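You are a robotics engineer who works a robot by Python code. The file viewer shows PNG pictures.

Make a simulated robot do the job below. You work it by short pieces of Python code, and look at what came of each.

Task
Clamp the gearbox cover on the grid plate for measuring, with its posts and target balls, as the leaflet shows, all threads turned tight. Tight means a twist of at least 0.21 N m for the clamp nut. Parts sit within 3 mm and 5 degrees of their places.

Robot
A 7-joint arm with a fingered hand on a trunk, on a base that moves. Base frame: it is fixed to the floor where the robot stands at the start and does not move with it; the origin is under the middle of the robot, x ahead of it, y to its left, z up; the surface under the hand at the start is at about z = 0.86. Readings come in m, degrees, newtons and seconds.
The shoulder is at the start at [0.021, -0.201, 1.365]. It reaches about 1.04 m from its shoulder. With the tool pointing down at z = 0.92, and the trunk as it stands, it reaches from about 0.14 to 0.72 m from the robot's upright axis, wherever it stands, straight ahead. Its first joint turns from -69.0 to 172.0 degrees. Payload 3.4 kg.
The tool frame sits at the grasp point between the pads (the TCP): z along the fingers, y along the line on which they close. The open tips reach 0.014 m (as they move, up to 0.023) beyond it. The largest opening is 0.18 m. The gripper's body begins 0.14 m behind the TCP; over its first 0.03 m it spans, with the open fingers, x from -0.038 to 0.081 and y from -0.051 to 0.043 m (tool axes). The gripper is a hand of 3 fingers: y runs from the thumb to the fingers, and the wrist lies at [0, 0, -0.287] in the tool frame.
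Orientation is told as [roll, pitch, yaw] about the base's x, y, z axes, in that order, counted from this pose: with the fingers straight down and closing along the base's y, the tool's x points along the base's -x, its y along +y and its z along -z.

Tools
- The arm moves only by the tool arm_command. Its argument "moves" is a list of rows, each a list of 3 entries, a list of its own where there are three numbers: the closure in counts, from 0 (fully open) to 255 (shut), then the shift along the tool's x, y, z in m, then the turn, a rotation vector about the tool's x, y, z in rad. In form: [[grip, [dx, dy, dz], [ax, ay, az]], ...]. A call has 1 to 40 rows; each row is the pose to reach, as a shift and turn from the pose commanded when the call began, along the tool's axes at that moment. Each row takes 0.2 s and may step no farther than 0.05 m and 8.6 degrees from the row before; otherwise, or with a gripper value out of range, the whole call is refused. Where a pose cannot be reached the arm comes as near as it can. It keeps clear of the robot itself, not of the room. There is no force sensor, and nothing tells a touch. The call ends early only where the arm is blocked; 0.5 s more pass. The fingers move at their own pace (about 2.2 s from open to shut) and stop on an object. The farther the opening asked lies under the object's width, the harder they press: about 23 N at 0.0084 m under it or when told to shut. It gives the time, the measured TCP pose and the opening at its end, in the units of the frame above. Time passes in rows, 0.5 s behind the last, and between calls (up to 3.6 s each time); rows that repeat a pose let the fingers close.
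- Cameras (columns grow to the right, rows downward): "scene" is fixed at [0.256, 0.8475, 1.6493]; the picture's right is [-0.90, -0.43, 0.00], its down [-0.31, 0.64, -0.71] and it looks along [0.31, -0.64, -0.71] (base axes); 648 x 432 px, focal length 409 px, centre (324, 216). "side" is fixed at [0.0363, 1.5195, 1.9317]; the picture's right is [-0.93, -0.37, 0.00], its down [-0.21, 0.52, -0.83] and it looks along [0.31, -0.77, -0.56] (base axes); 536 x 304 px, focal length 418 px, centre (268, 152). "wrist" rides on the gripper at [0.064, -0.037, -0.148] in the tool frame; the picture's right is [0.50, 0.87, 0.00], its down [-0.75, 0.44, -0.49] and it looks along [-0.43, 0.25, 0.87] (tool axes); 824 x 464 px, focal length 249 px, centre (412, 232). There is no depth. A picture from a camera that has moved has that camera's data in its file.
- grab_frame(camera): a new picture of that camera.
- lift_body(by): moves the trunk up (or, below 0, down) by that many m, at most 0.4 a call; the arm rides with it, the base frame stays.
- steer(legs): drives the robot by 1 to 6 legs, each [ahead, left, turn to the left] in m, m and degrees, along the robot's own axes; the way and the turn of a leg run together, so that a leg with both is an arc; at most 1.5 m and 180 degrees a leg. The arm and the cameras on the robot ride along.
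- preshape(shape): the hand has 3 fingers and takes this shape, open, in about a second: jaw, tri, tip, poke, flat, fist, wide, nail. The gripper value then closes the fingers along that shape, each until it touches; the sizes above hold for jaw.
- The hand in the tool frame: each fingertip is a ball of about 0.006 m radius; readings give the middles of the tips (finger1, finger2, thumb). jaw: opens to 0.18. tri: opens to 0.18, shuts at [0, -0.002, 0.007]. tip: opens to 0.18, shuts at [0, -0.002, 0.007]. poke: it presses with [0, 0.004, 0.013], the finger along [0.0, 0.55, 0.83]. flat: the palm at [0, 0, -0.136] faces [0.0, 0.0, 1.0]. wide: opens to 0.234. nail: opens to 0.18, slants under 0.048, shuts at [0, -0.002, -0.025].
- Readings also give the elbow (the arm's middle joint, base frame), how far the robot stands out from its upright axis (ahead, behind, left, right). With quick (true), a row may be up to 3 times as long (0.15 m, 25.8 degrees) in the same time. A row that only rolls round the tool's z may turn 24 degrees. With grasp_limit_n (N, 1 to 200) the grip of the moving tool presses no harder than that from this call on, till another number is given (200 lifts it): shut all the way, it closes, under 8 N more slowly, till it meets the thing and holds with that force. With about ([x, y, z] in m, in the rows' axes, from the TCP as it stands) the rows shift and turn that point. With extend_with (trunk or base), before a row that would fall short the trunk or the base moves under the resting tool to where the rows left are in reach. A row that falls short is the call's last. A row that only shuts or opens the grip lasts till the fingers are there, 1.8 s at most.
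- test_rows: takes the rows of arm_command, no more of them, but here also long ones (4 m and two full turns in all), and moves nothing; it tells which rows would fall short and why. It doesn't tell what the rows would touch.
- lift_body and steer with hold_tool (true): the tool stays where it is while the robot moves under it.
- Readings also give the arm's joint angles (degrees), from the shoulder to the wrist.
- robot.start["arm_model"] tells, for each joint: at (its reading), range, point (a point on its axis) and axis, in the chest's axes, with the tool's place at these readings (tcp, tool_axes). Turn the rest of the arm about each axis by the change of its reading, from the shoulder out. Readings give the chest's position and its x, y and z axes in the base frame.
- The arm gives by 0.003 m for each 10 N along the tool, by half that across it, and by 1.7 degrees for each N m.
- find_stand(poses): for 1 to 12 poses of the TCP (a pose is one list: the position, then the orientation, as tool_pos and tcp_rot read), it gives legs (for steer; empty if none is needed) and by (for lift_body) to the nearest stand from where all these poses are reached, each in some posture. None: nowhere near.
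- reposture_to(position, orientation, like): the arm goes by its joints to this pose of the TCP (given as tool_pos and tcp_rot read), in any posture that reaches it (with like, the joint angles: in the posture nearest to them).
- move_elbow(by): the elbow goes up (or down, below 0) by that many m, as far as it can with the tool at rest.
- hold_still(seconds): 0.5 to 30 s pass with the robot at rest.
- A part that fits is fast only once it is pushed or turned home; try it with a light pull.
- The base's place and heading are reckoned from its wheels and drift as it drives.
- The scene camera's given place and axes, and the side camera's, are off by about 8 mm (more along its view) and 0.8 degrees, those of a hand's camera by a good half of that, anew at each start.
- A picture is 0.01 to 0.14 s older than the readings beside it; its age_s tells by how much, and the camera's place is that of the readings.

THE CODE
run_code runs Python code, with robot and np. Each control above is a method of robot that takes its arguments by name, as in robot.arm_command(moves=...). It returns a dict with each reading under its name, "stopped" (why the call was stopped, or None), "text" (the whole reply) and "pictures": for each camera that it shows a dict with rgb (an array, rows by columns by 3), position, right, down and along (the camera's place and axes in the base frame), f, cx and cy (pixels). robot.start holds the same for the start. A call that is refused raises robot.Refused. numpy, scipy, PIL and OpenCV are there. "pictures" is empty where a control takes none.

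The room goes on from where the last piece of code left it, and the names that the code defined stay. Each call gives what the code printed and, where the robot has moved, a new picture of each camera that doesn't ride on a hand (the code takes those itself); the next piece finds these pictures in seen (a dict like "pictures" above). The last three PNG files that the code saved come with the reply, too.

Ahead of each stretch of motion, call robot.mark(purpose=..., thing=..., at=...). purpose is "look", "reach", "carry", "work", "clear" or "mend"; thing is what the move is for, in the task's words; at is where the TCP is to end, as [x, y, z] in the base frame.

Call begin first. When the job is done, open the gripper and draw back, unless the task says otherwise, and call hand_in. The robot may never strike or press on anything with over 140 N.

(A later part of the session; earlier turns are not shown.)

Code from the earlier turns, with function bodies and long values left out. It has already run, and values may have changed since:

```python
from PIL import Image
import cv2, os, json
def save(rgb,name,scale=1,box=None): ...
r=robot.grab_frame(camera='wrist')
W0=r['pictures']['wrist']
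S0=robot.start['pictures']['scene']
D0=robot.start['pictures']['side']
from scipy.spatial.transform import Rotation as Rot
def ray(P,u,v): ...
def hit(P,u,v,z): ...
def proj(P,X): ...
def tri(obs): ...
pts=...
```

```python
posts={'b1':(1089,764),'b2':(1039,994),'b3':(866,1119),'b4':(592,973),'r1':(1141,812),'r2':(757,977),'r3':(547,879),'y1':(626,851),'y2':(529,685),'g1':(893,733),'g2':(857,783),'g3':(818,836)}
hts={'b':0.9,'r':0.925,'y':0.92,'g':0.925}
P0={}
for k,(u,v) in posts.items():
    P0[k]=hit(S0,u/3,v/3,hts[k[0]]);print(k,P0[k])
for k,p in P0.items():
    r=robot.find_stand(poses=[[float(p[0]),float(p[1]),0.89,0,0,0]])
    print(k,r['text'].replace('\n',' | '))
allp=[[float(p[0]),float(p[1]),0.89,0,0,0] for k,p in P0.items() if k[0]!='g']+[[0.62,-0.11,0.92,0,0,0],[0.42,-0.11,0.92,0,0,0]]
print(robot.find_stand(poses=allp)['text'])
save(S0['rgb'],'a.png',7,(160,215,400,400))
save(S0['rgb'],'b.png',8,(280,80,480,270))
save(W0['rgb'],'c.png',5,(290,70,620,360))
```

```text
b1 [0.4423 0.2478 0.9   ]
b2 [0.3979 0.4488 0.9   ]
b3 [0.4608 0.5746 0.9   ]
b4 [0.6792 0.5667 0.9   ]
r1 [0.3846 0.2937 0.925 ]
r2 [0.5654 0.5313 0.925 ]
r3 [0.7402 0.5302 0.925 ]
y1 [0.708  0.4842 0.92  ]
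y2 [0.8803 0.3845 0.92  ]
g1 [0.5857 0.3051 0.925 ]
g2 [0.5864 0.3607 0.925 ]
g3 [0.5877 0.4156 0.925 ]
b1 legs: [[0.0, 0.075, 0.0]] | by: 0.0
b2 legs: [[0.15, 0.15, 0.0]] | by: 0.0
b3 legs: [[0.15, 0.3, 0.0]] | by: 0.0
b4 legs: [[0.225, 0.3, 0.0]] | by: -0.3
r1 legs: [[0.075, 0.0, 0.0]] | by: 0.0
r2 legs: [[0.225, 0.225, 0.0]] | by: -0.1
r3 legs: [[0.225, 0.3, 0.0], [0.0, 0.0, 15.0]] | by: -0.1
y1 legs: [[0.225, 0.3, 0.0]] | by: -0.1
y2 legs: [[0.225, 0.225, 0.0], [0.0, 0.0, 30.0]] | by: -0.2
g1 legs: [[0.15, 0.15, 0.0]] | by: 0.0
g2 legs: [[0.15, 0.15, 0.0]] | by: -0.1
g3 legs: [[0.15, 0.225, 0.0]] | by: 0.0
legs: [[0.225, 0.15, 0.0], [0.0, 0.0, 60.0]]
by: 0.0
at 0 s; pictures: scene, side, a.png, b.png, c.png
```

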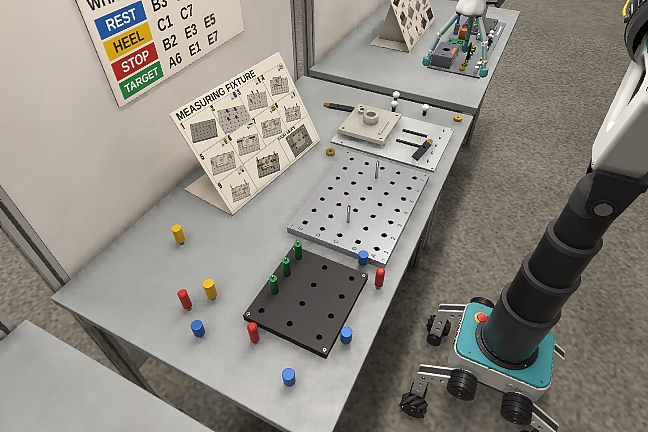

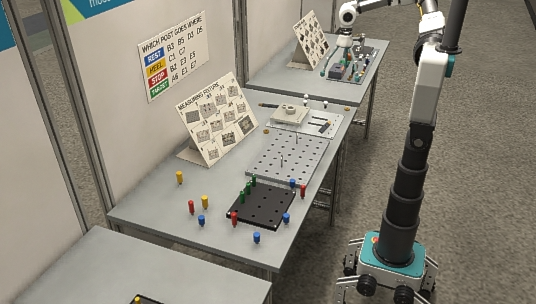

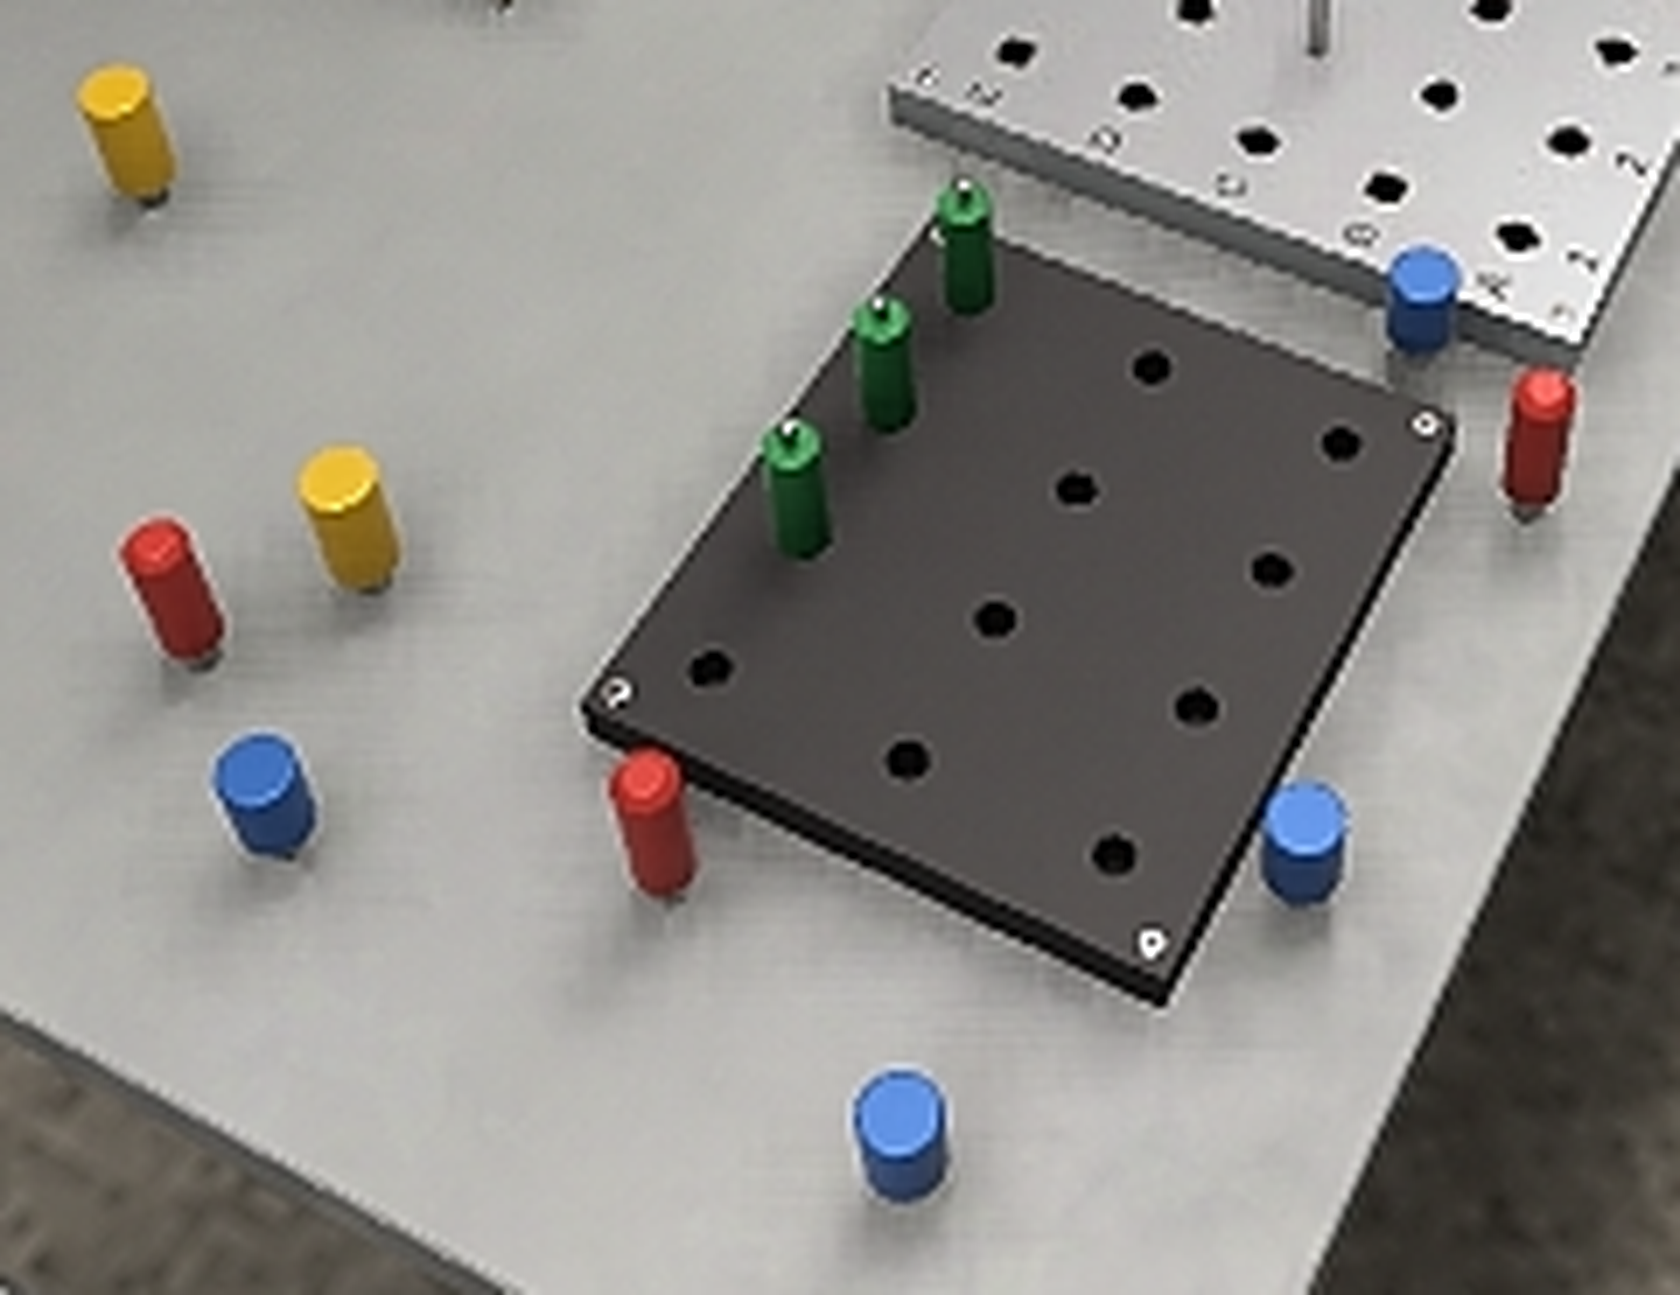

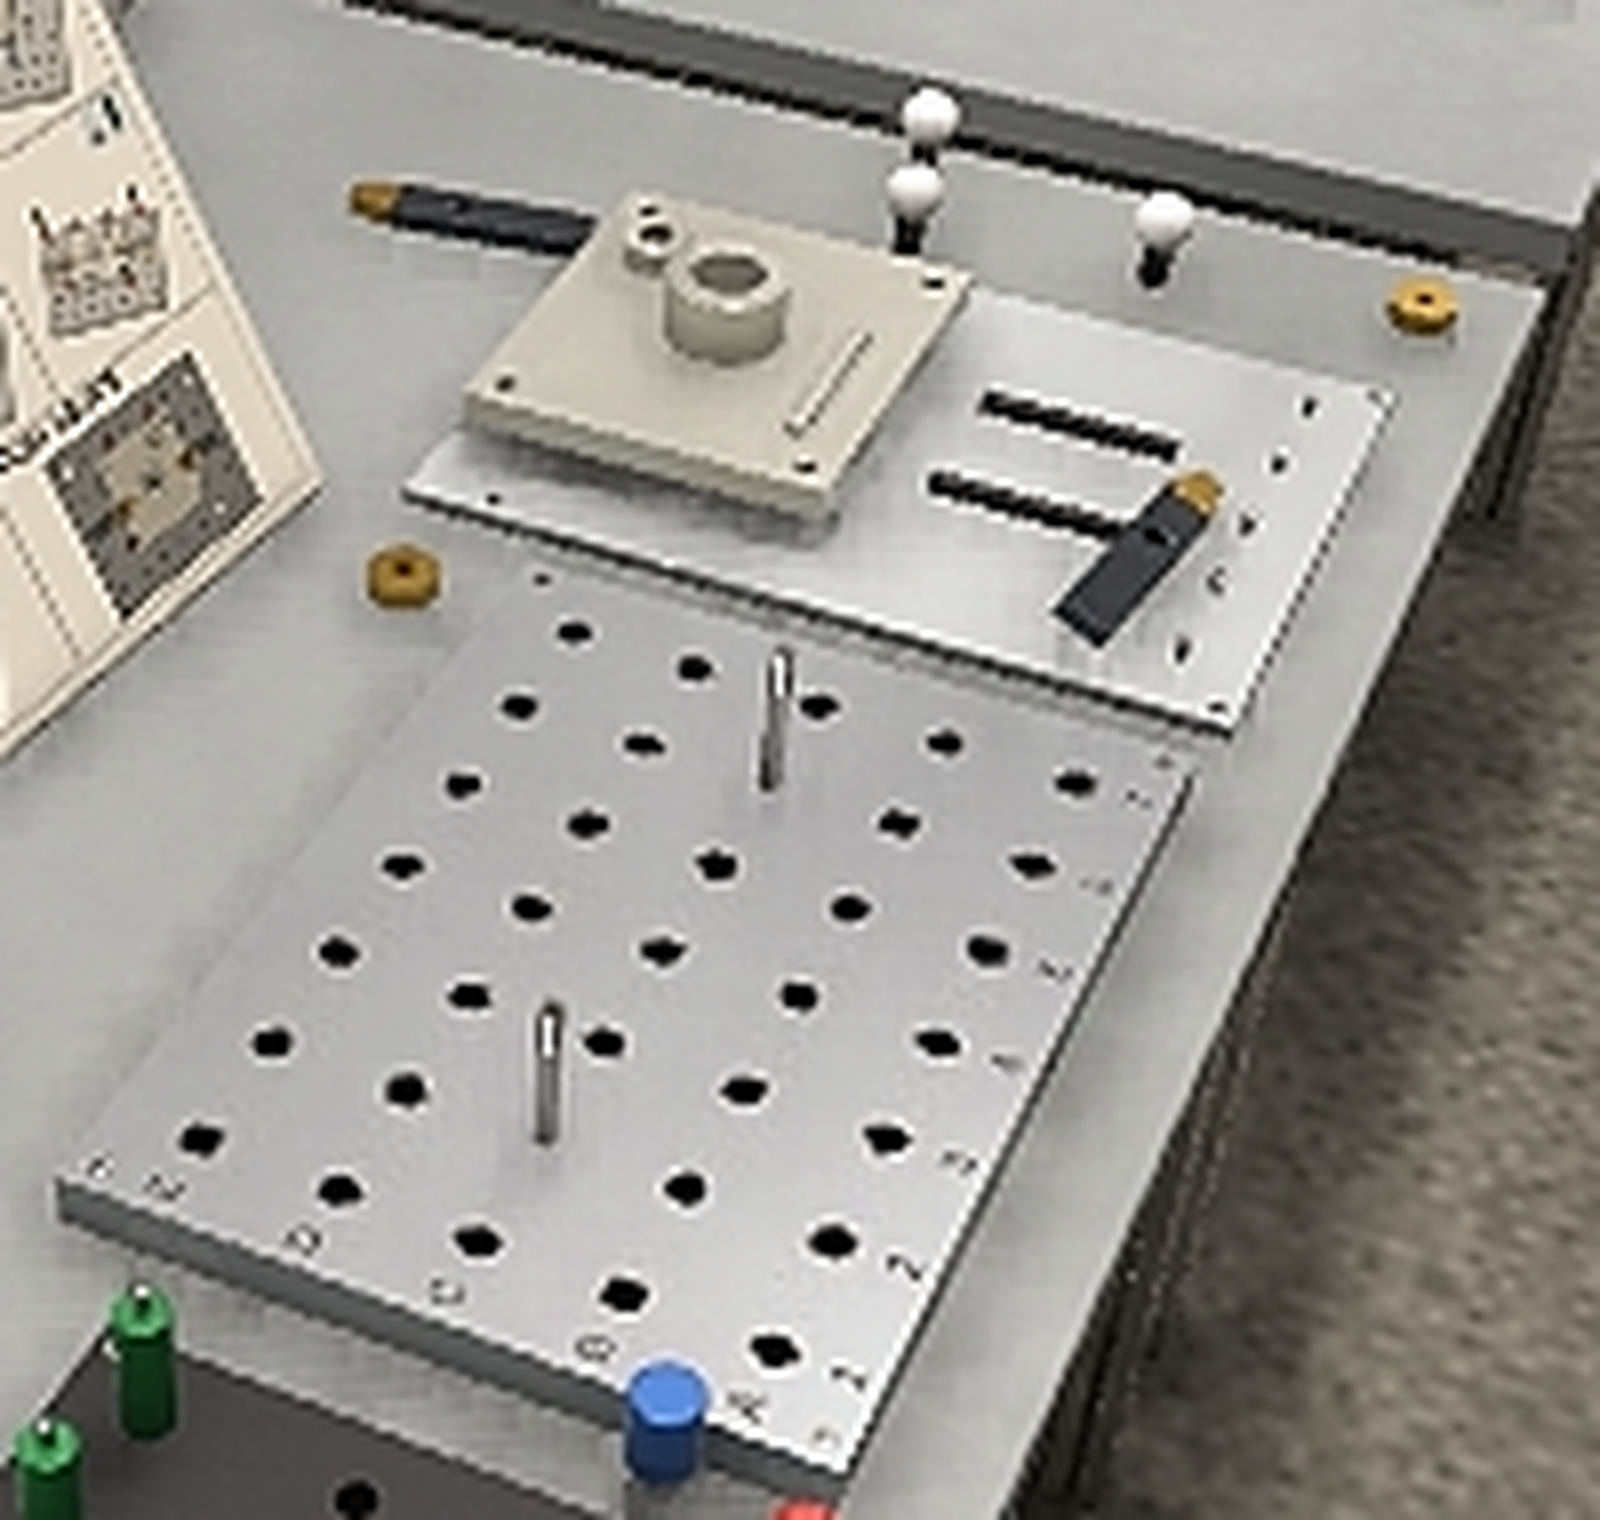

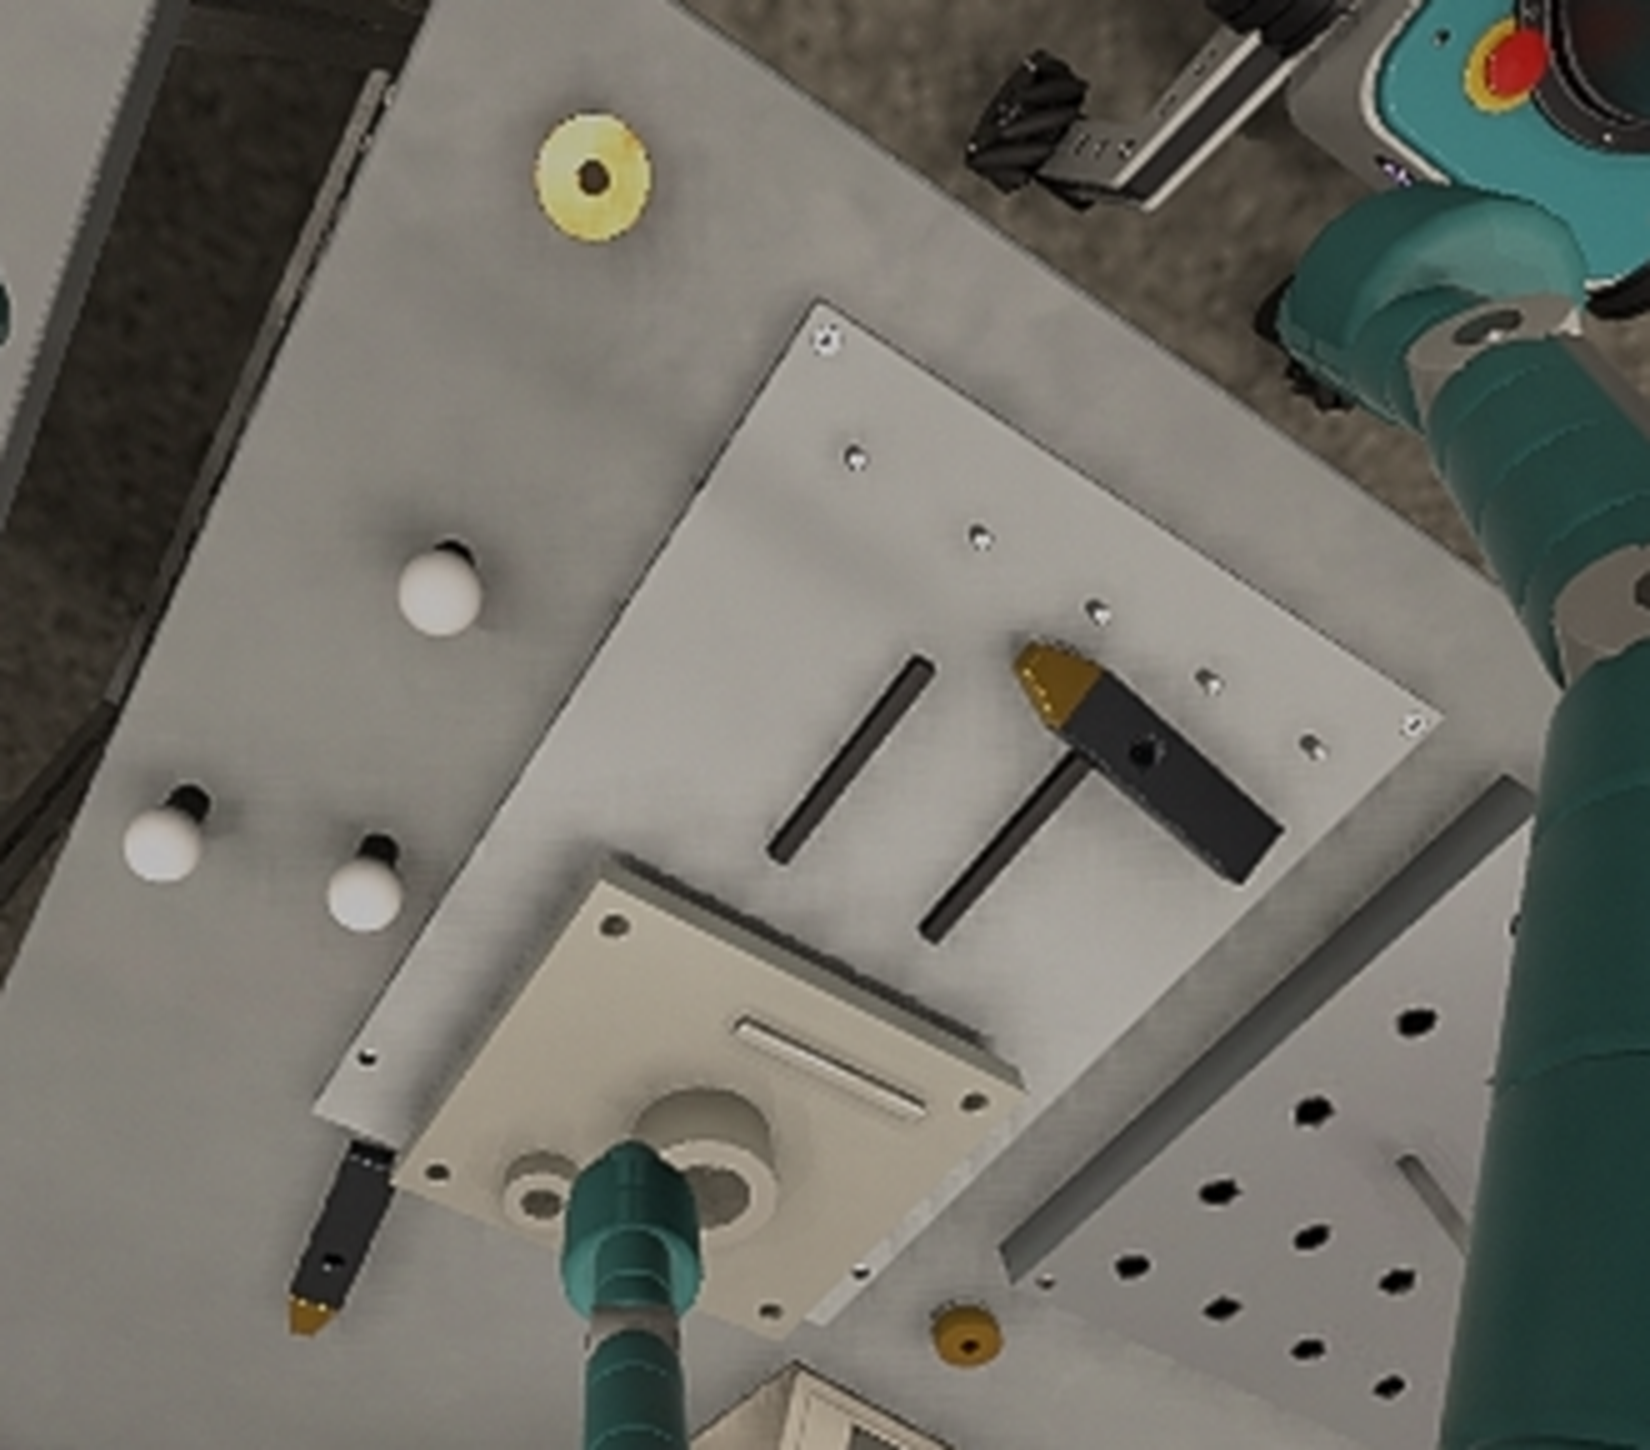

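```python
from scipy.optimize import least_squares
AM=robot.start['arm_model']
q0=np.radians(AM['at']);RNG=np.radians(AM['range']);PT=np.array(AM['point']);AX=np.array(AM['axis']);AX/=np.linalg.norm(AX,axis=1)[:,None]
TC=np.array(AM['tcp']);TA=np.array(AM['tool_axes']).T
def rv(v): return Rot.from_rotvec(v).as_matrix()
def fk(q):
    R=np.eye(3);t=np.zeros(3);pts=[];axs=[]
    for i in range(7):
        p=R@PT[i]+t;a=R@AX[i];pts.append(p);axs.append(a)
        Q=rv(a*(q[i]-q0[i]));R=Q@R;t=Q@(t-p)+p
    return R@TC+t,R@TA,np.array(pts),np.array(axs)
RD=np.diag([-1.,1,-1])
def Rof(rpy): return Rot.from_euler('xyz',rpy,degrees=True).as_matrix()@RD
def rpyof(R): return Rot.from_matrix(R@RD).as_euler('xyz',degrees=True)
def ik(p,R,base,qi,zc=1.366,it=60):
    Rb=rv([0,0,np.radians(base[2])]);pc=Rb.T@(np.array(p)-[base[0],base[1],zc])-[0.005,-0.006,0];Rc=Rb.T@R
    q=qi.copy();mid=RNG.mean(1);half=(RNG[:,1]-RNG[:,0])/2
    for k in range(it):
        x,Rx,pts,axs=fk(q)
        e=np.r_[pc-x,0.3*Rot.from_matrix(Rc@Rx.T).as_rotvec()]
        J=np.vstack([np.cross(axs,x-pts).T,0.3*axs.T])
        Ji=J.T@np.linalg.inv(J@J.T+1e-4*np.eye(6))
        n=-((q-mid)/half)**3*0.15*(k<it-10); n[6]=0
        dq=Ji@e+(np.eye(7)-Ji@J)@n
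        dq*=min(1,0.3/max(1e-9,np.abs(dq).max()))
        q=np.clip(q+dq,RNG[:,0],RNG[:,1])
    return q,np.linalg.norm(e),pts
tg={**{k:[p[0],p[1],0.9] for k,p in P0.items()},'A6':[0.42,-0.05,0.93],'E1':[0.625,0.2,0.93],'E7':[0.62,-0.11,0.93],'B2':[0.47,0.15,0.93],'C2':[0.52,0.15,0.95],'C6':[0.52,-0.05,0.95],'cover':[0.62,-0.29,0.9],'st1':[0.43,-0.27,0.88],'st2':[0.74,-0.39,0.87],'nut1':[0.376,-0.48,0.87],'nut2':[0.70,-0.117,0.87],'ball1':[0.49,-0.468,0.9],'ball2':[0.61,-0.51,0.9]}
for base in [(0.17,0.36,15),(0.15,0.3,30)]:
    print(base)
    for k,p in tg.items():
        q,e,pts=ik(p,Rof([0,0,60]),base,q0)
        print(' ',k,np.round(np.degrees(q)),round(e,3),np.round(pts[3],2))
```

```text
(0.17, 0.36, 15)
  b1 [ -66.  147.   28.  137. -121.   44.  155.] 0.044 [ 0.33 -0.39  0.11]
  b2 [ -66.  147.   55.  130. -108.   56.  168.] 0.258 [ 0.33 -0.38  0.12]
  b3 [-66. 147.  59. 113. -95.  54. 153.] 0.335 [ 0.33 -0.38  0.13]
  b4 [-66. 147.  49.  84. -72.  50. 109.] 0.314 [ 0.33 -0.38  0.12]
  r1 [ -66.  147.   41.  144. -124.   55.  171.] 0.149 [ 0.33 -0.38  0.12]
  r2 [-66. 147.  52. 102. -86.  50. 130.] 0.269 [ 0.33 -0.38  0.12]
  r3 [-66. 147.  45.  77. -64.  49.  96.] 0.298 [ 0.33 -0.38  0.12]
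  y1 [-66. 147.  44.  84. -69.  48. 100.] 0.239 [ 0.33 -0.38  0.12]
  y2 [-66. 147.  29.  59. -41.  49.  62.] 0.26 [ 0.33 -0.39  0.11]
  g1 [-66. 147.  30. 113. -89.  39. 116.] 0.037 [ 0.33 -0.39  0.11]
  g2 [-66. 147.  37. 110. -88.  43. 120.] 0.096 [ 0.33 -0.39  0.12]
  g3 [-66. 147.  43. 106. -86.  46. 122.] 0.151 [ 0.33 -0.38  0.12]
  A6 [ 11. 120. -72. 128. -98.  27.  64.] 0.0 [-0.01 -0.54  0.17]
  E1 [-58. 134.  19. 112. -83.  40.  94.] 0.0 [ 0.27 -0.46  0.12]
  E7 [  6. 104. -47.  96. -76.  49.  39.] 0.0 [ 0.03 -0.57  0.08]
  B2 [  14.   83.  -41.  138. -115.   77.   99.] 0.0 [ 0.06 -0.57 -0.05]
  C2 [ -46.  118.   10.  131. -100.   48.  104.] 0.0 [ 0.17 -0.53  0.11]
  C6 [ 12. 115. -59. 118. -84.  40.  54.] 0.0 [ 0.   -0.55  0.14]
  cover [  8.  99. -61.  67. -53.  49.   2.] 0.0 [ 0.03 -0.58  0.04]
  st1 [  21.  114. -100.   95.  -34.   22.  -17.] 0.0 [-0.03 -0.56  0.12]
  st2 [  34.   58.   42.   19. -162.   83.  -23.] 0.101 [ 0.15 -0.54 -0.08]
  nut1 [   9.   98. -116.   56.   24.   45.  -66.] 0.0 [-0.   -0.58  0.02]
  nut2 [-54. 111.  -4.  79. -52.  38.  25.] 0.0 [ 0.15 -0.55  0.06]
  ball1 [  0.  96. -89.  45.  -2.  52. -44.] 0.0 [ 0.02 -0.58  0.02]
  ball2 [  47.   76. -147.    4.   48.   79.  -44.] 0.303 [ 0.07 -0.57 -0.05]
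(0.15, 0.3, 30)
  b1 [ -66.  147.   26.  139. -123.   43.  170.] 0.036 [ 0.33 -0.39  0.11]
  b2 [ -66.  147.   52.  124. -103.   53.  170.] 0.218 [ 0.33 -0.38  0.12]
  b3 [-66. 147.  54. 104. -88.  51. 150.] 0.285 [ 0.33 -0.38  0.12]
  b4 [-66. 147.  42.  78. -63.  48. 107.] 0.253 [ 0.33 -0.38  0.12]
  r1 [ -66.  147.   44.  143. -121.   59.  172.] 0.158 [ 0.33 -0.38  0.12]
  r2 [-66. 147.  46.  96. -79.  47. 130.] 0.213 [ 0.33 -0.38  0.12]
  r3 [-66. 147.  36.  72. -55.  47.  94.] 0.232 [ 0.33 -0.39  0.12]
  y1 [-66. 147.  35.  81. -61.  45. 100.] 0.171 [ 0.33 -0.39  0.11]
  y2 [-66. 147.  18.  58. -30.  47.  60.] 0.187 [ 0.33 -0.39  0.11]
  g1 [-66. 142.  25. 114. -90.  38. 125.] 0.003 [ 0.31 -0.42  0.1 ]
  g2 [-66. 147.  30. 109. -85.  38. 126.] 0.038 [ 0.33 -0.39  0.11]
  g3 [-66. 147.  36. 104. -82.  42. 126.] 0.093 [ 0.33 -0.39  0.12]
  A6 [  21.  124.  -88.  136. -115.   25.   88.] 0.0 [-0.05 -0.53  0.18]
  E1 [-52. 125.  11. 116. -87.  41. 104.] 0.0 [ 0.21 -0.51  0.12]
  E7 [ 13. 116. -72. 105. -65.  32.  40.] 0.0 [-0.01 -0.55  0.14]
  B2 [   7.   90.  -40.  141. -117.   70.  116.] 0.0 [ 0.04 -0.58 -0.01]
  C2 [   6.   92.  -33.  135. -108.   70.  108.] 0.0 [ 0.04 -0.58  0.  ]
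  C6 [ 13. 124. -74. 125. -85.  26.  65.] 0.0 [-0.02 -0.53  0.19]
  cover [ 18. 111. -95.  82. -27.  32.  -8.] 0.0 [-0.02 -0.56  0.11]
  st1 [  43.  125. -127.  102.  -41.   17.  -10.] 0.0 [-0.13 -0.52  0.13]
  st2 [ 13.  80. -75.  17. -31.  66. -19.] 0.0 [ 0.05 -0.57 -0.09]
  nut1 [  95.  138. -128.   54.  -71.   60.  -28.] 0.0 [-0.25 -0.47 -0.04]
  nut2 [  5. 102. -59.  86. -66.  40.  38.] 0.0 [ 0.03 -0.57  0.06]
  ball1 [  87.  124. -131.   52.  -58.   59.  -22.] 0.0 [-0.18 -0.53 -0.01]
  ball2 [  -4.   80. -142.   17.   59.   71.  -45.] 0.002 [-0.01 -0.57 -0.08]
at 0 s; pictures: none, as the robot has not moved
```

```python
def ik2(p,R,base,qi,zc=1.366,w=0.01,free7=False):
    Rb=rv([0,0,np.radians(base[2])]);pc=Rb.T@(np.array(p)-[base[0],base[1],zc])-[0.005,-0.006,0];Rc=Rb.T@R
    mid=RNG.mean(1);half=(RNG[:,1]-RNG[:,0])/2
    def f(q):
        x,Rx,pts,axs=fk(q)
        n=w*((q-mid)/half)**3
        if free7: 
            n[6]=w*q[6]; er=np.cross(Rx[:,2],Rc[:,2])
        else: er=Rot.from_matrix(Rc@Rx.T).as_rotvec()
        return np.r_[pc-x,0.3*er,n,0.03*(pts[3][2]-0.05)]
    s=least_squares(f,np.clip(qi,RNG[:,0]+1e-3,RNG[:,1]-1e-3),bounds=(RNG[:,0],RNG[:,1]),max_nfev=40)
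    return s.x,np.linalg.norm(s.fun[:6]),fk(s.x)[2]
import time
qn=np.radians([10,70,-30,100,-70,60,0])
for base in [(0.15,0.36,20),(0.12,0.28,45),(0.15,0.22,60)]:
    print(base)
    for k,p in tg.items():
        q,e,pts=ik2(p,Rof([0,0,60]),base,qn,free7=True)
        R=rv([0,0,np.radians(base[2])])@fk(q)[1]
        print(' ',k,np.round(np.degrees(q)),round(e,3),np.round(pts[3],2),'yaw@q7=0',round(rpyof(R)[2]))
```

```text
(0.15, 0.36, 20)
  b1 [  68.   67. -102.  137. -120.   75.   -0.] 0.001 [ 0.18 -0.54 -0.07] yaw@q7=0 -175
  b2 [  87.   19. -118.  122. -109.   67.   -0.] 0.0 [ 0.39 -0.29 -0.03] yaw@q7=0 -143
  b3 [  86.    9. -113.   98.  -97.   67.   -0.] 0.0 [ 0.4  -0.22 -0.04] yaw@q7=0 -159
  b4 [  83.   16. -108.   68.  -89.   69.   -0.] 0.0 [ 0.39 -0.27 -0.05] yaw@q7=0 163
  r1 [  77.   50. -115.  141. -124.   75.   -0.] 0.001 [ 0.28 -0.47 -0.07] yaw@q7=0 -152
  r2 [  86.   20. -111.   92.  -95.   67.   -0.] 0.0 [ 0.39 -0.3  -0.04] yaw@q7=0 -176
  r3 [  82.   19. -106.   61.  -87.   70.   -0.] 0.0 [ 0.39 -0.29 -0.06] yaw@q7=0 153
  y1 [  83.   27. -108.   75.  -90.   68.   -0.] 0.0 [ 0.37 -0.34 -0.05] yaw@q7=0 159
  y2 [  79.   26. -100.   40.  -85.   72.   -0.] 0.0 [ 0.37 -0.34 -0.07] yaw@q7=0 124
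  g1 [  79.   57. -105.  113. -105.   70.   -0.] 0.0 [ 0.25 -0.5  -0.05] yaw@q7=0 170
  g2 [  82.   47. -108.  109. -103.   69.   -0.] 0.0 [ 0.3  -0.46 -0.04] yaw@q7=0 175
  g3 [  84.   38. -110.  104. -100.   68.   -0.] 0.0 [ 0.34 -0.41 -0.04] yaw@q7=0 178
  A6 [ 37. 121. -92. 127. -98.  36.  -0.] 0.0 [-0.09 -0.54  0.14] yaw@q7=0 119
  E1 [  72.   73.  -93.  112. -102.   73.   -0.] 0.0 [ 0.15 -0.55 -0.04] yaw@q7=0 150
  E7 [ 24. 105. -66.  95. -75.  50.   0.] 0.0 [-0.   -0.57  0.08] yaw@q7=0 98
  B2 [  14.   90.  -44.  137. -113.   69.   -0.] 0.001 [ 0.04 -0.58 -0.01] yaw@q7=0 161
  C2 [  34.   89.  -57.  130. -106.   73.   -0.] 0.0 [ 0.05 -0.58 -0.02] yaw@q7=0 154
  C6 [ 43. 114. -82. 117. -89.  50.  -0.] 0.0 [-0.07 -0.56  0.1 ] yaw@q7=0 113
  cover [  7. 102. -70.  67. -40.  45.   0.] 0.0 [ 0.02 -0.57  0.06] yaw@q7=0 56
  st1 [ -4. 116. -93. 106.  30.  12.   0.] 0.0 [ 0.02 -0.55  0.14] yaw@q7=0 -11
  st2 [  48.   71. -123.    8.  -17.   66.   -0.] 0.032 [ 0.12 -0.55 -0.11] yaw@q7=0 37
  nut1 [ -22.   95. -101.   57.   46.   49.   -0.] 0.0 [ 0.01 -0.58  0.01] yaw@q7=0 -16
  nut2 [ 23.  88. -57.  75. -81.  58.  -0.] 0.0 [ 0.05 -0.58 -0.02] yaw@q7=0 93
  ball1 [-14.  96. -91.  46.  19.  52.  -0.] 0.0 [ 0.02 -0.58  0.01] yaw@q7=0 8
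  ball2 [  32.   80. -146.   13.   26.   65.   -1.] 0.041 [ 0.04 -0.57 -0.08] yaw@q7=0 20
(0.12, 0.28, 45)
  b1 [  48.   80.  -85.  140. -123.   73.   -0.] 0.001 [ 0.09 -0.57 -0.06] yaw@q7=0 -160
  b2 [  84.   37. -114.  121. -109.   69.   -0.] 0.0 [ 0.34 -0.4  -0.04] yaw@q7=0 -136
  b3 [  85.   28. -111.   96.  -97.   67.   -0.] 0.0 [ 0.37 -0.35 -0.04] yaw@q7=0 -154
  b4 [  82.   37. -105.   71.  -89.   69.   -0.] 0.0 [ 0.34 -0.4  -0.05] yaw@q7=0 169
  r1 [  70.   61. -108.  142. -125.   77.   -0.] 0.001 [ 0.21 -0.51 -0.08] yaw@q7=0 -138
  r2 [  83.   41. -108.   93.  -97.   68.   -0.] 0.0 [ 0.33 -0.42 -0.04] yaw@q7=0 -170
  r3 [  80.   41. -103.   65.  -88.   69.   -0.] 0.0 [ 0.32 -0.42 -0.05] yaw@q7=0 159
  y1 [  80.   49. -103.   79.  -92.   69.   -0.] 0.0 [ 0.29 -0.46 -0.05] yaw@q7=0 166
  y2 [ 76.  52. -97.  50. -84.  70.  -0.] 0.0 [ 0.27 -0.48 -0.06] yaw@q7=0 133
  g1 [  63.   76.  -90.  117. -107.   70.   -0.] 0.0 [ 0.13 -0.56 -0.05] yaw@q7=0 178
  g2 [  73.   68.  -98.  112. -105.   70.   -0.] 0.0 [ 0.19 -0.54 -0.05] yaw@q7=0 -177
  g3 [  78.   59. -103.  106. -103.   70.   -0.] 0.0 [ 0.24 -0.51 -0.05] yaw@q7=0 -175
  A6 [  29.  130. -108.  134. -118.   17.   -0.] 0.001 [-0.1  -0.51  0.19] yaw@q7=0 153
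  E1 [  0.  98. -32. 118. -97.  58.  -0.] 0.0 [ 0.04 -0.58  0.04] yaw@q7=0 162
  E7 [  39.  124. -103.  104.  -63.   32.    0.] 0.0 [-0.11 -0.53  0.15] yaw@q7=0 97
  B2 [  24.  105.  -67.  142. -117.   54.   -0.] 0.001 [ 0.   -0.57  0.07] yaw@q7=0 -175
  C2 [  30.  108.  -68.  136. -106.   54.   -0.] 0.001 [-0.02 -0.57  0.09] yaw@q7=0 172
  C6 [  31.  131. -100.  124.  -82.   24.   -0.] 0.0 [-0.11 -0.5   0.19] yaw@q7=0 119
  cover [-18. 112. -97.  95.  55.  31.   0.] 0.0 [ 0.05 -0.56  0.12] yaw@q7=0 -9
  st1 [ -26.  107. -100.   96. -107.  -37.    0.] 0.0 [ 0.05 -0.57  0.08] yaw@q7=0 152
  st2 [-24.  85. -97.  30.  36.  60.  -0.] 0.001 [-0.01 -0.57 -0.05] yaw@q7=0 25
  nut1 [ -43.   77. -112.   48. -100.  -66.    0.] 0.0 [-0.07 -0.56 -0.07] yaw@q7=0 168
  nut2 [  9. 110. -88.  91. -29.  23.   0.] 0.0 [ 0.   -0.56  0.11] yaw@q7=0 73
  ball1 [ -35.   87. -110.   47. -114.  -64.    0.] 0.0 [-0.02 -0.58 -0.03] yaw@q7=0 -179
  ball2 [ -48.   73. -113.   24.   77.   72.   -0.] 0.009 [-0.09 -0.55 -0.08] yaw@q7=0 9
(0.15, 0.22, 60)
  b1 [  46.   79.  -86.  144. -127.   74.   -0.] 0.005 [ 0.09 -0.57 -0.07] yaw@q7=0 -140
  b2 [  83.   41. -113.  122. -109.   69.   -0.] 0.0 [ 0.32 -0.43 -0.04] yaw@q7=0 -125
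  b3 [  84.   36. -109.   98.  -98.   68.   -0.] 0.0 [ 0.34 -0.39 -0.04] yaw@q7=0 -146
  b4 [  80.   50. -103.   77.  -92.   69.   -0.] 0.0 [ 0.28 -0.47 -0.05] yaw@q7=0 178
  r1 [  71.   57. -111.  144. -127.   77.   -0.] 0.001 [ 0.23 -0.5  -0.08] yaw@q7=0 -117
  r2 [  81.   50. -105.   97.  -99.   69.   -0.] 0.0 [ 0.28 -0.47 -0.05] yaw@q7=0 -161
  r3 [  78.   55. -100.   74.  -91.   69.   -0.] 0.0 [ 0.26 -0.49 -0.05] yaw@q7=0 169
  y1 [ 77.  62. -99.  86. -95.  69.  -0.] 0.0 [ 0.22 -0.52 -0.05] yaw@q7=0 175
  y2 [ 70.  70. -91.  65. -87.  69.  -0.] 0.0 [ 0.17 -0.54 -0.05] yaw@q7=0 144
  g1 [  43.   85.  -73.  124. -110.   68.   -0.] 0.0 [ 0.07 -0.57 -0.04] yaw@q7=0 -168
  g2 [  63.   77.  -89.  118. -108.   70.   -0.] 0.0 [ 0.12 -0.56 -0.05] yaw@q7=0 -165
  g3 [  72.   68.  -98.  112. -105.   70.   -0.] 0.0 [ 0.18 -0.54 -0.05] yaw@q7=0 -164
  A6 [  46.  141. -131.  143. -139.   24.   -0.] 0.002 [-0.2  -0.45  0.18] yaw@q7=0 170
  E1 [  26.  107.  -66.  126. -101.   50.   -0.] 0.0 [-0.01 -0.57  0.08] yaw@q7=0 177
  E7 [ -29.  124.  -85.  113. -109.  -26.    0.] 0.0 [ 0.11 -0.53  0.16] yaw@q7=0 174
  B2 [  63.  109. -109.  144. -119.   58.   -1.] 0.028 [-0.07 -0.57  0.04] yaw@q7=0 -168
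  C2 [  43.  113.  -87.  144. -114.   53.   -0.] 0.005 [-0.07 -0.56  0.09] yaw@q7=0 -171
  C6 [  21.  133. -110.  133. -110.    7.   -0.] 0.001 [-0.08 -0.49  0.22] yaw@q7=0 157
  cover [ -28.  104. -104.   85. -113.  -45.    0.] 0.0 [ 0.04 -0.57  0.06] yaw@q7=0 176
  st1 [ -34.   91. -113.  102.  -84.  -58.    0.] 0.0 [-0.   -0.58 -0.01] yaw@q7=0 138
  st2 [ -35.   88. -110.   64.   74.   58.   -0.] 0.0 [-0.02 -0.58 -0.03] yaw@q7=0 -1
  nut1 [ -54.   62. -113.   55.  -82.  -74.    0.] 0.0 [-0.16 -0.52 -0.11] yaw@q7=0 159
  nut2 [  18.  118. -109.  117.   64.   -1.    0.] 0.001 [-0.04 -0.55  0.15] yaw@q7=0 -13
  ball1 [ -50.   73. -116.   56.  -88.  -73.    0.] 0.0 [-0.1  -0.55 -0.08] yaw@q7=0 169
  ball2 [ -57.   66. -111.   23.  -94.  -74.    0.] 0.001 [-0.14 -0.53 -0.09] yaw@q7=0 -164
at 0 s; pictures: none, as the robot has not moved
```

```python
LOG=[];PICS=[]
ST=dict(robot.start)
def upd(r):
    global ST
    ST=r;LOG.append({k:v for k,v in r.items() if k not in('pictures',)})
    print('t',r['time'],'pos',r['tool_pos'],'rot',r['tcp_rot'],'w',r['grip_width'],'q',r['joint angles'],'stopped',r['stopped'])
    return r
def shot(name=None,scale=2,box=None):
    P=robot.grab_frame(camera='wrist')['pictures']['wrist']
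    P=dict(P);P['tp']=np.array(ST['tool_pos']);P['tr']=np.array(ST['tcp_rot']);P['base']=ST['robot x, y, heading'];P['tips']=ST['fingertips'];P['id']=len(PICS)
    PICS.append(P)
    if name: save(P['rgb'],name,scale,box)
    return P
ST=robot.start
W0=shot()
robot.mark(purpose='look',thing='leaflet',at=[0.633,0.139,1.086])
r=upd(robot.steer(legs=[[0.137,0.344,25]]))
print(r['text'])
W1=shot('w.png')
```

```text
t 3.0 pos [0.6304, 0.1274, 1.0863] rot [0.0, 0.1, 24.6] w 0.1799 q [-21.9, 109.6, 8.4, 102.1, -74.9, 72.4, 105.0] stopped None
time: 3.0
tool_pos: [0.6304, 0.1274, 1.0863]
tcp_rot: [0.0, 0.1, 24.6]
grip_width: 0.1799
shape: jaw
fingertips: [[0.0836, 0.0481, 0.0073], [-0.0822, 0.0478, 0.0065], [0.0005, -0.0956, 0.0069]]
joint angles: [-21.9, 109.6, 8.4, 102.1, -74.9, 72.4, 105.0]
elbow: [0.3852, -0.1123, 1.4768]
trunk travel left (down, up): [-0.471, 0.071]
robot x, y, heading: [0.0536, 0.3575, 24.5]
stands out: [0.515, 0.266, 0.264, 0.646]
chest position: [0.0665, 0.352, 1.3649]
chest axes: [[0.909, 0.4168, -0.0045], [-0.4168, 0.909, 0.0058], [0.0065, -0.0034, 1.0]]
at 3 s; pictures: scene, side, w.png
```

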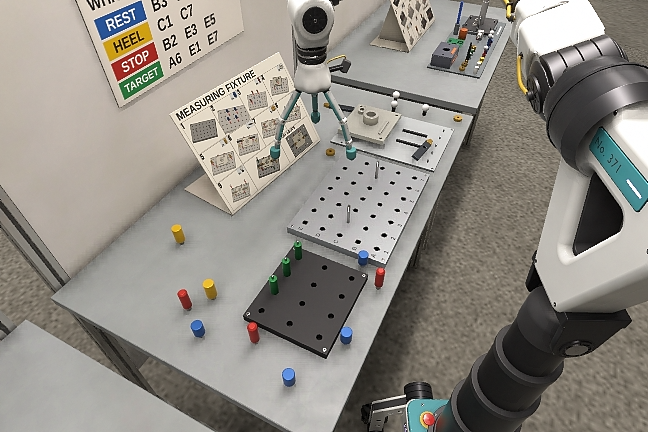

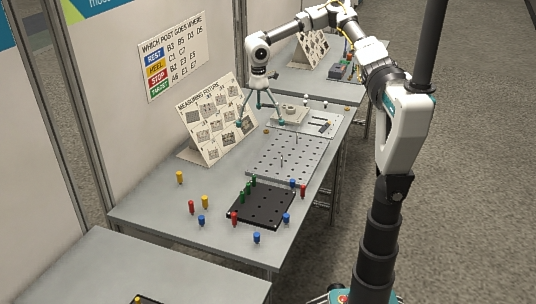

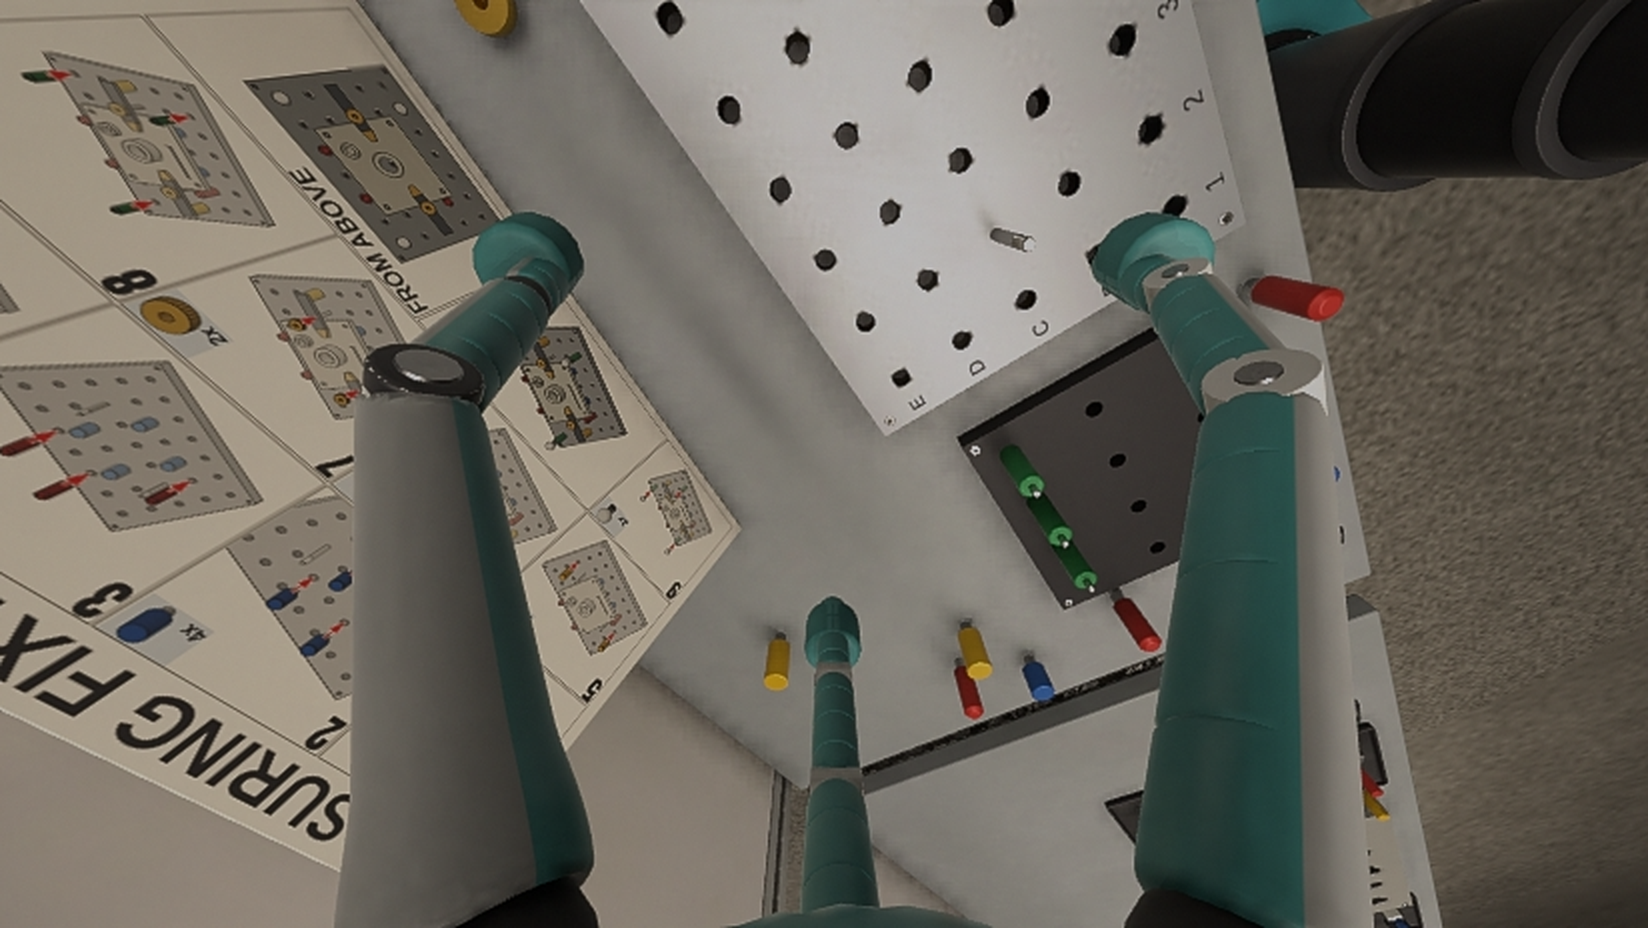

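```python
BL,e=tri([(S0,698/3,643/3),(W1,740/2,529/2)]);print(BL,e)
BR,e=tri([(S0,960/3,420/3),(W0,899/2,686/2)]);print(BR,e)
p8,e=tri([(S0,160+930/8,45+483/8),(W1,131/2,282/2)]);print(p8,e)
p5,e=tri([(S0,160+336/8,45+893/8),(W1,594/2,690/2)]);print(p5,e)
p2,e=tri([(S0,160+422/8,45+505/8),(W1,321/2,733/2)]);print(p2,e)
p3,e=tri([(S0,160+631/8,45+377/8),(W1,103/2,598/2)]);print(p3,e)
A=np.array([BL,BR,p8,p5,p2,p3]);c=A.mean(0);n=np.linalg.svd(A-c)[2][2];n*=np.sign(n[2]);print(n,(A-c)@n)
lu=np.cross([0,0,1],n);lu/=np.linalg.norm(lu);lv=np.cross(n,lu);print(lu,lv)
def rect(P,o,u,v,ur,vr,res):
    us=np.arange(ur[0],ur[1],res);vs=np.arange(vr[1],vr[0],-res)
    X=o+us[None,:,None]*u+vs[:,None,None]*v
    uv=proj(P,X).astype(np.float32)-0.5
    return cv2.remap(np.asarray(P['rgb']).astype(np.uint8),uv[...,0],uv[...,1],cv2.INTER_LANCZOS4)
im=rect(W1,BL,lu,lv,(-0.01,0.44),(-0.01,0.32),0.00025)
save(np.clip(im*1.5,0,255),'a.png')
im=rect(W1,BL,lu,lv,(0.29,0.43),(0.0,0.19),0.00012)
save(np.clip(im*1.6,0,255),'b.png')
```

```text
[0.8149 0.2466 0.8694] [array([1.4, 1. ]), array([-1.7,  2. ])]
[ 0.7527 -0.1643  0.8694] [array([1.4, 1.9]), array([-1.5,  3.2])]
[ 0.8545 -0.0754  1.017 ] [array([1.2, 2.1]), array([-11.2,   3. ])]
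[0.8987 0.2221 1.0155] [array([1.3, 1.9]), array([-3.6,  3.6])]
[0.9303 0.114  1.0894] [array([0.6, 1.9]), array([-6.3,  4.3])]
[0.9162 0.0145 1.089 ] [array([0.6, 2.1]), array([-11.8,   4.5])]
[-0.8445  0.1271  0.5203] [-0.0007 -0.0004  0.0017  0.0014 -0.0006 -0.0015]
[-0.1489 -0.9889  0.    ] [ 0.5145 -0.0775  0.854 ]
at 3 s; pictures: a.png, b.png
```

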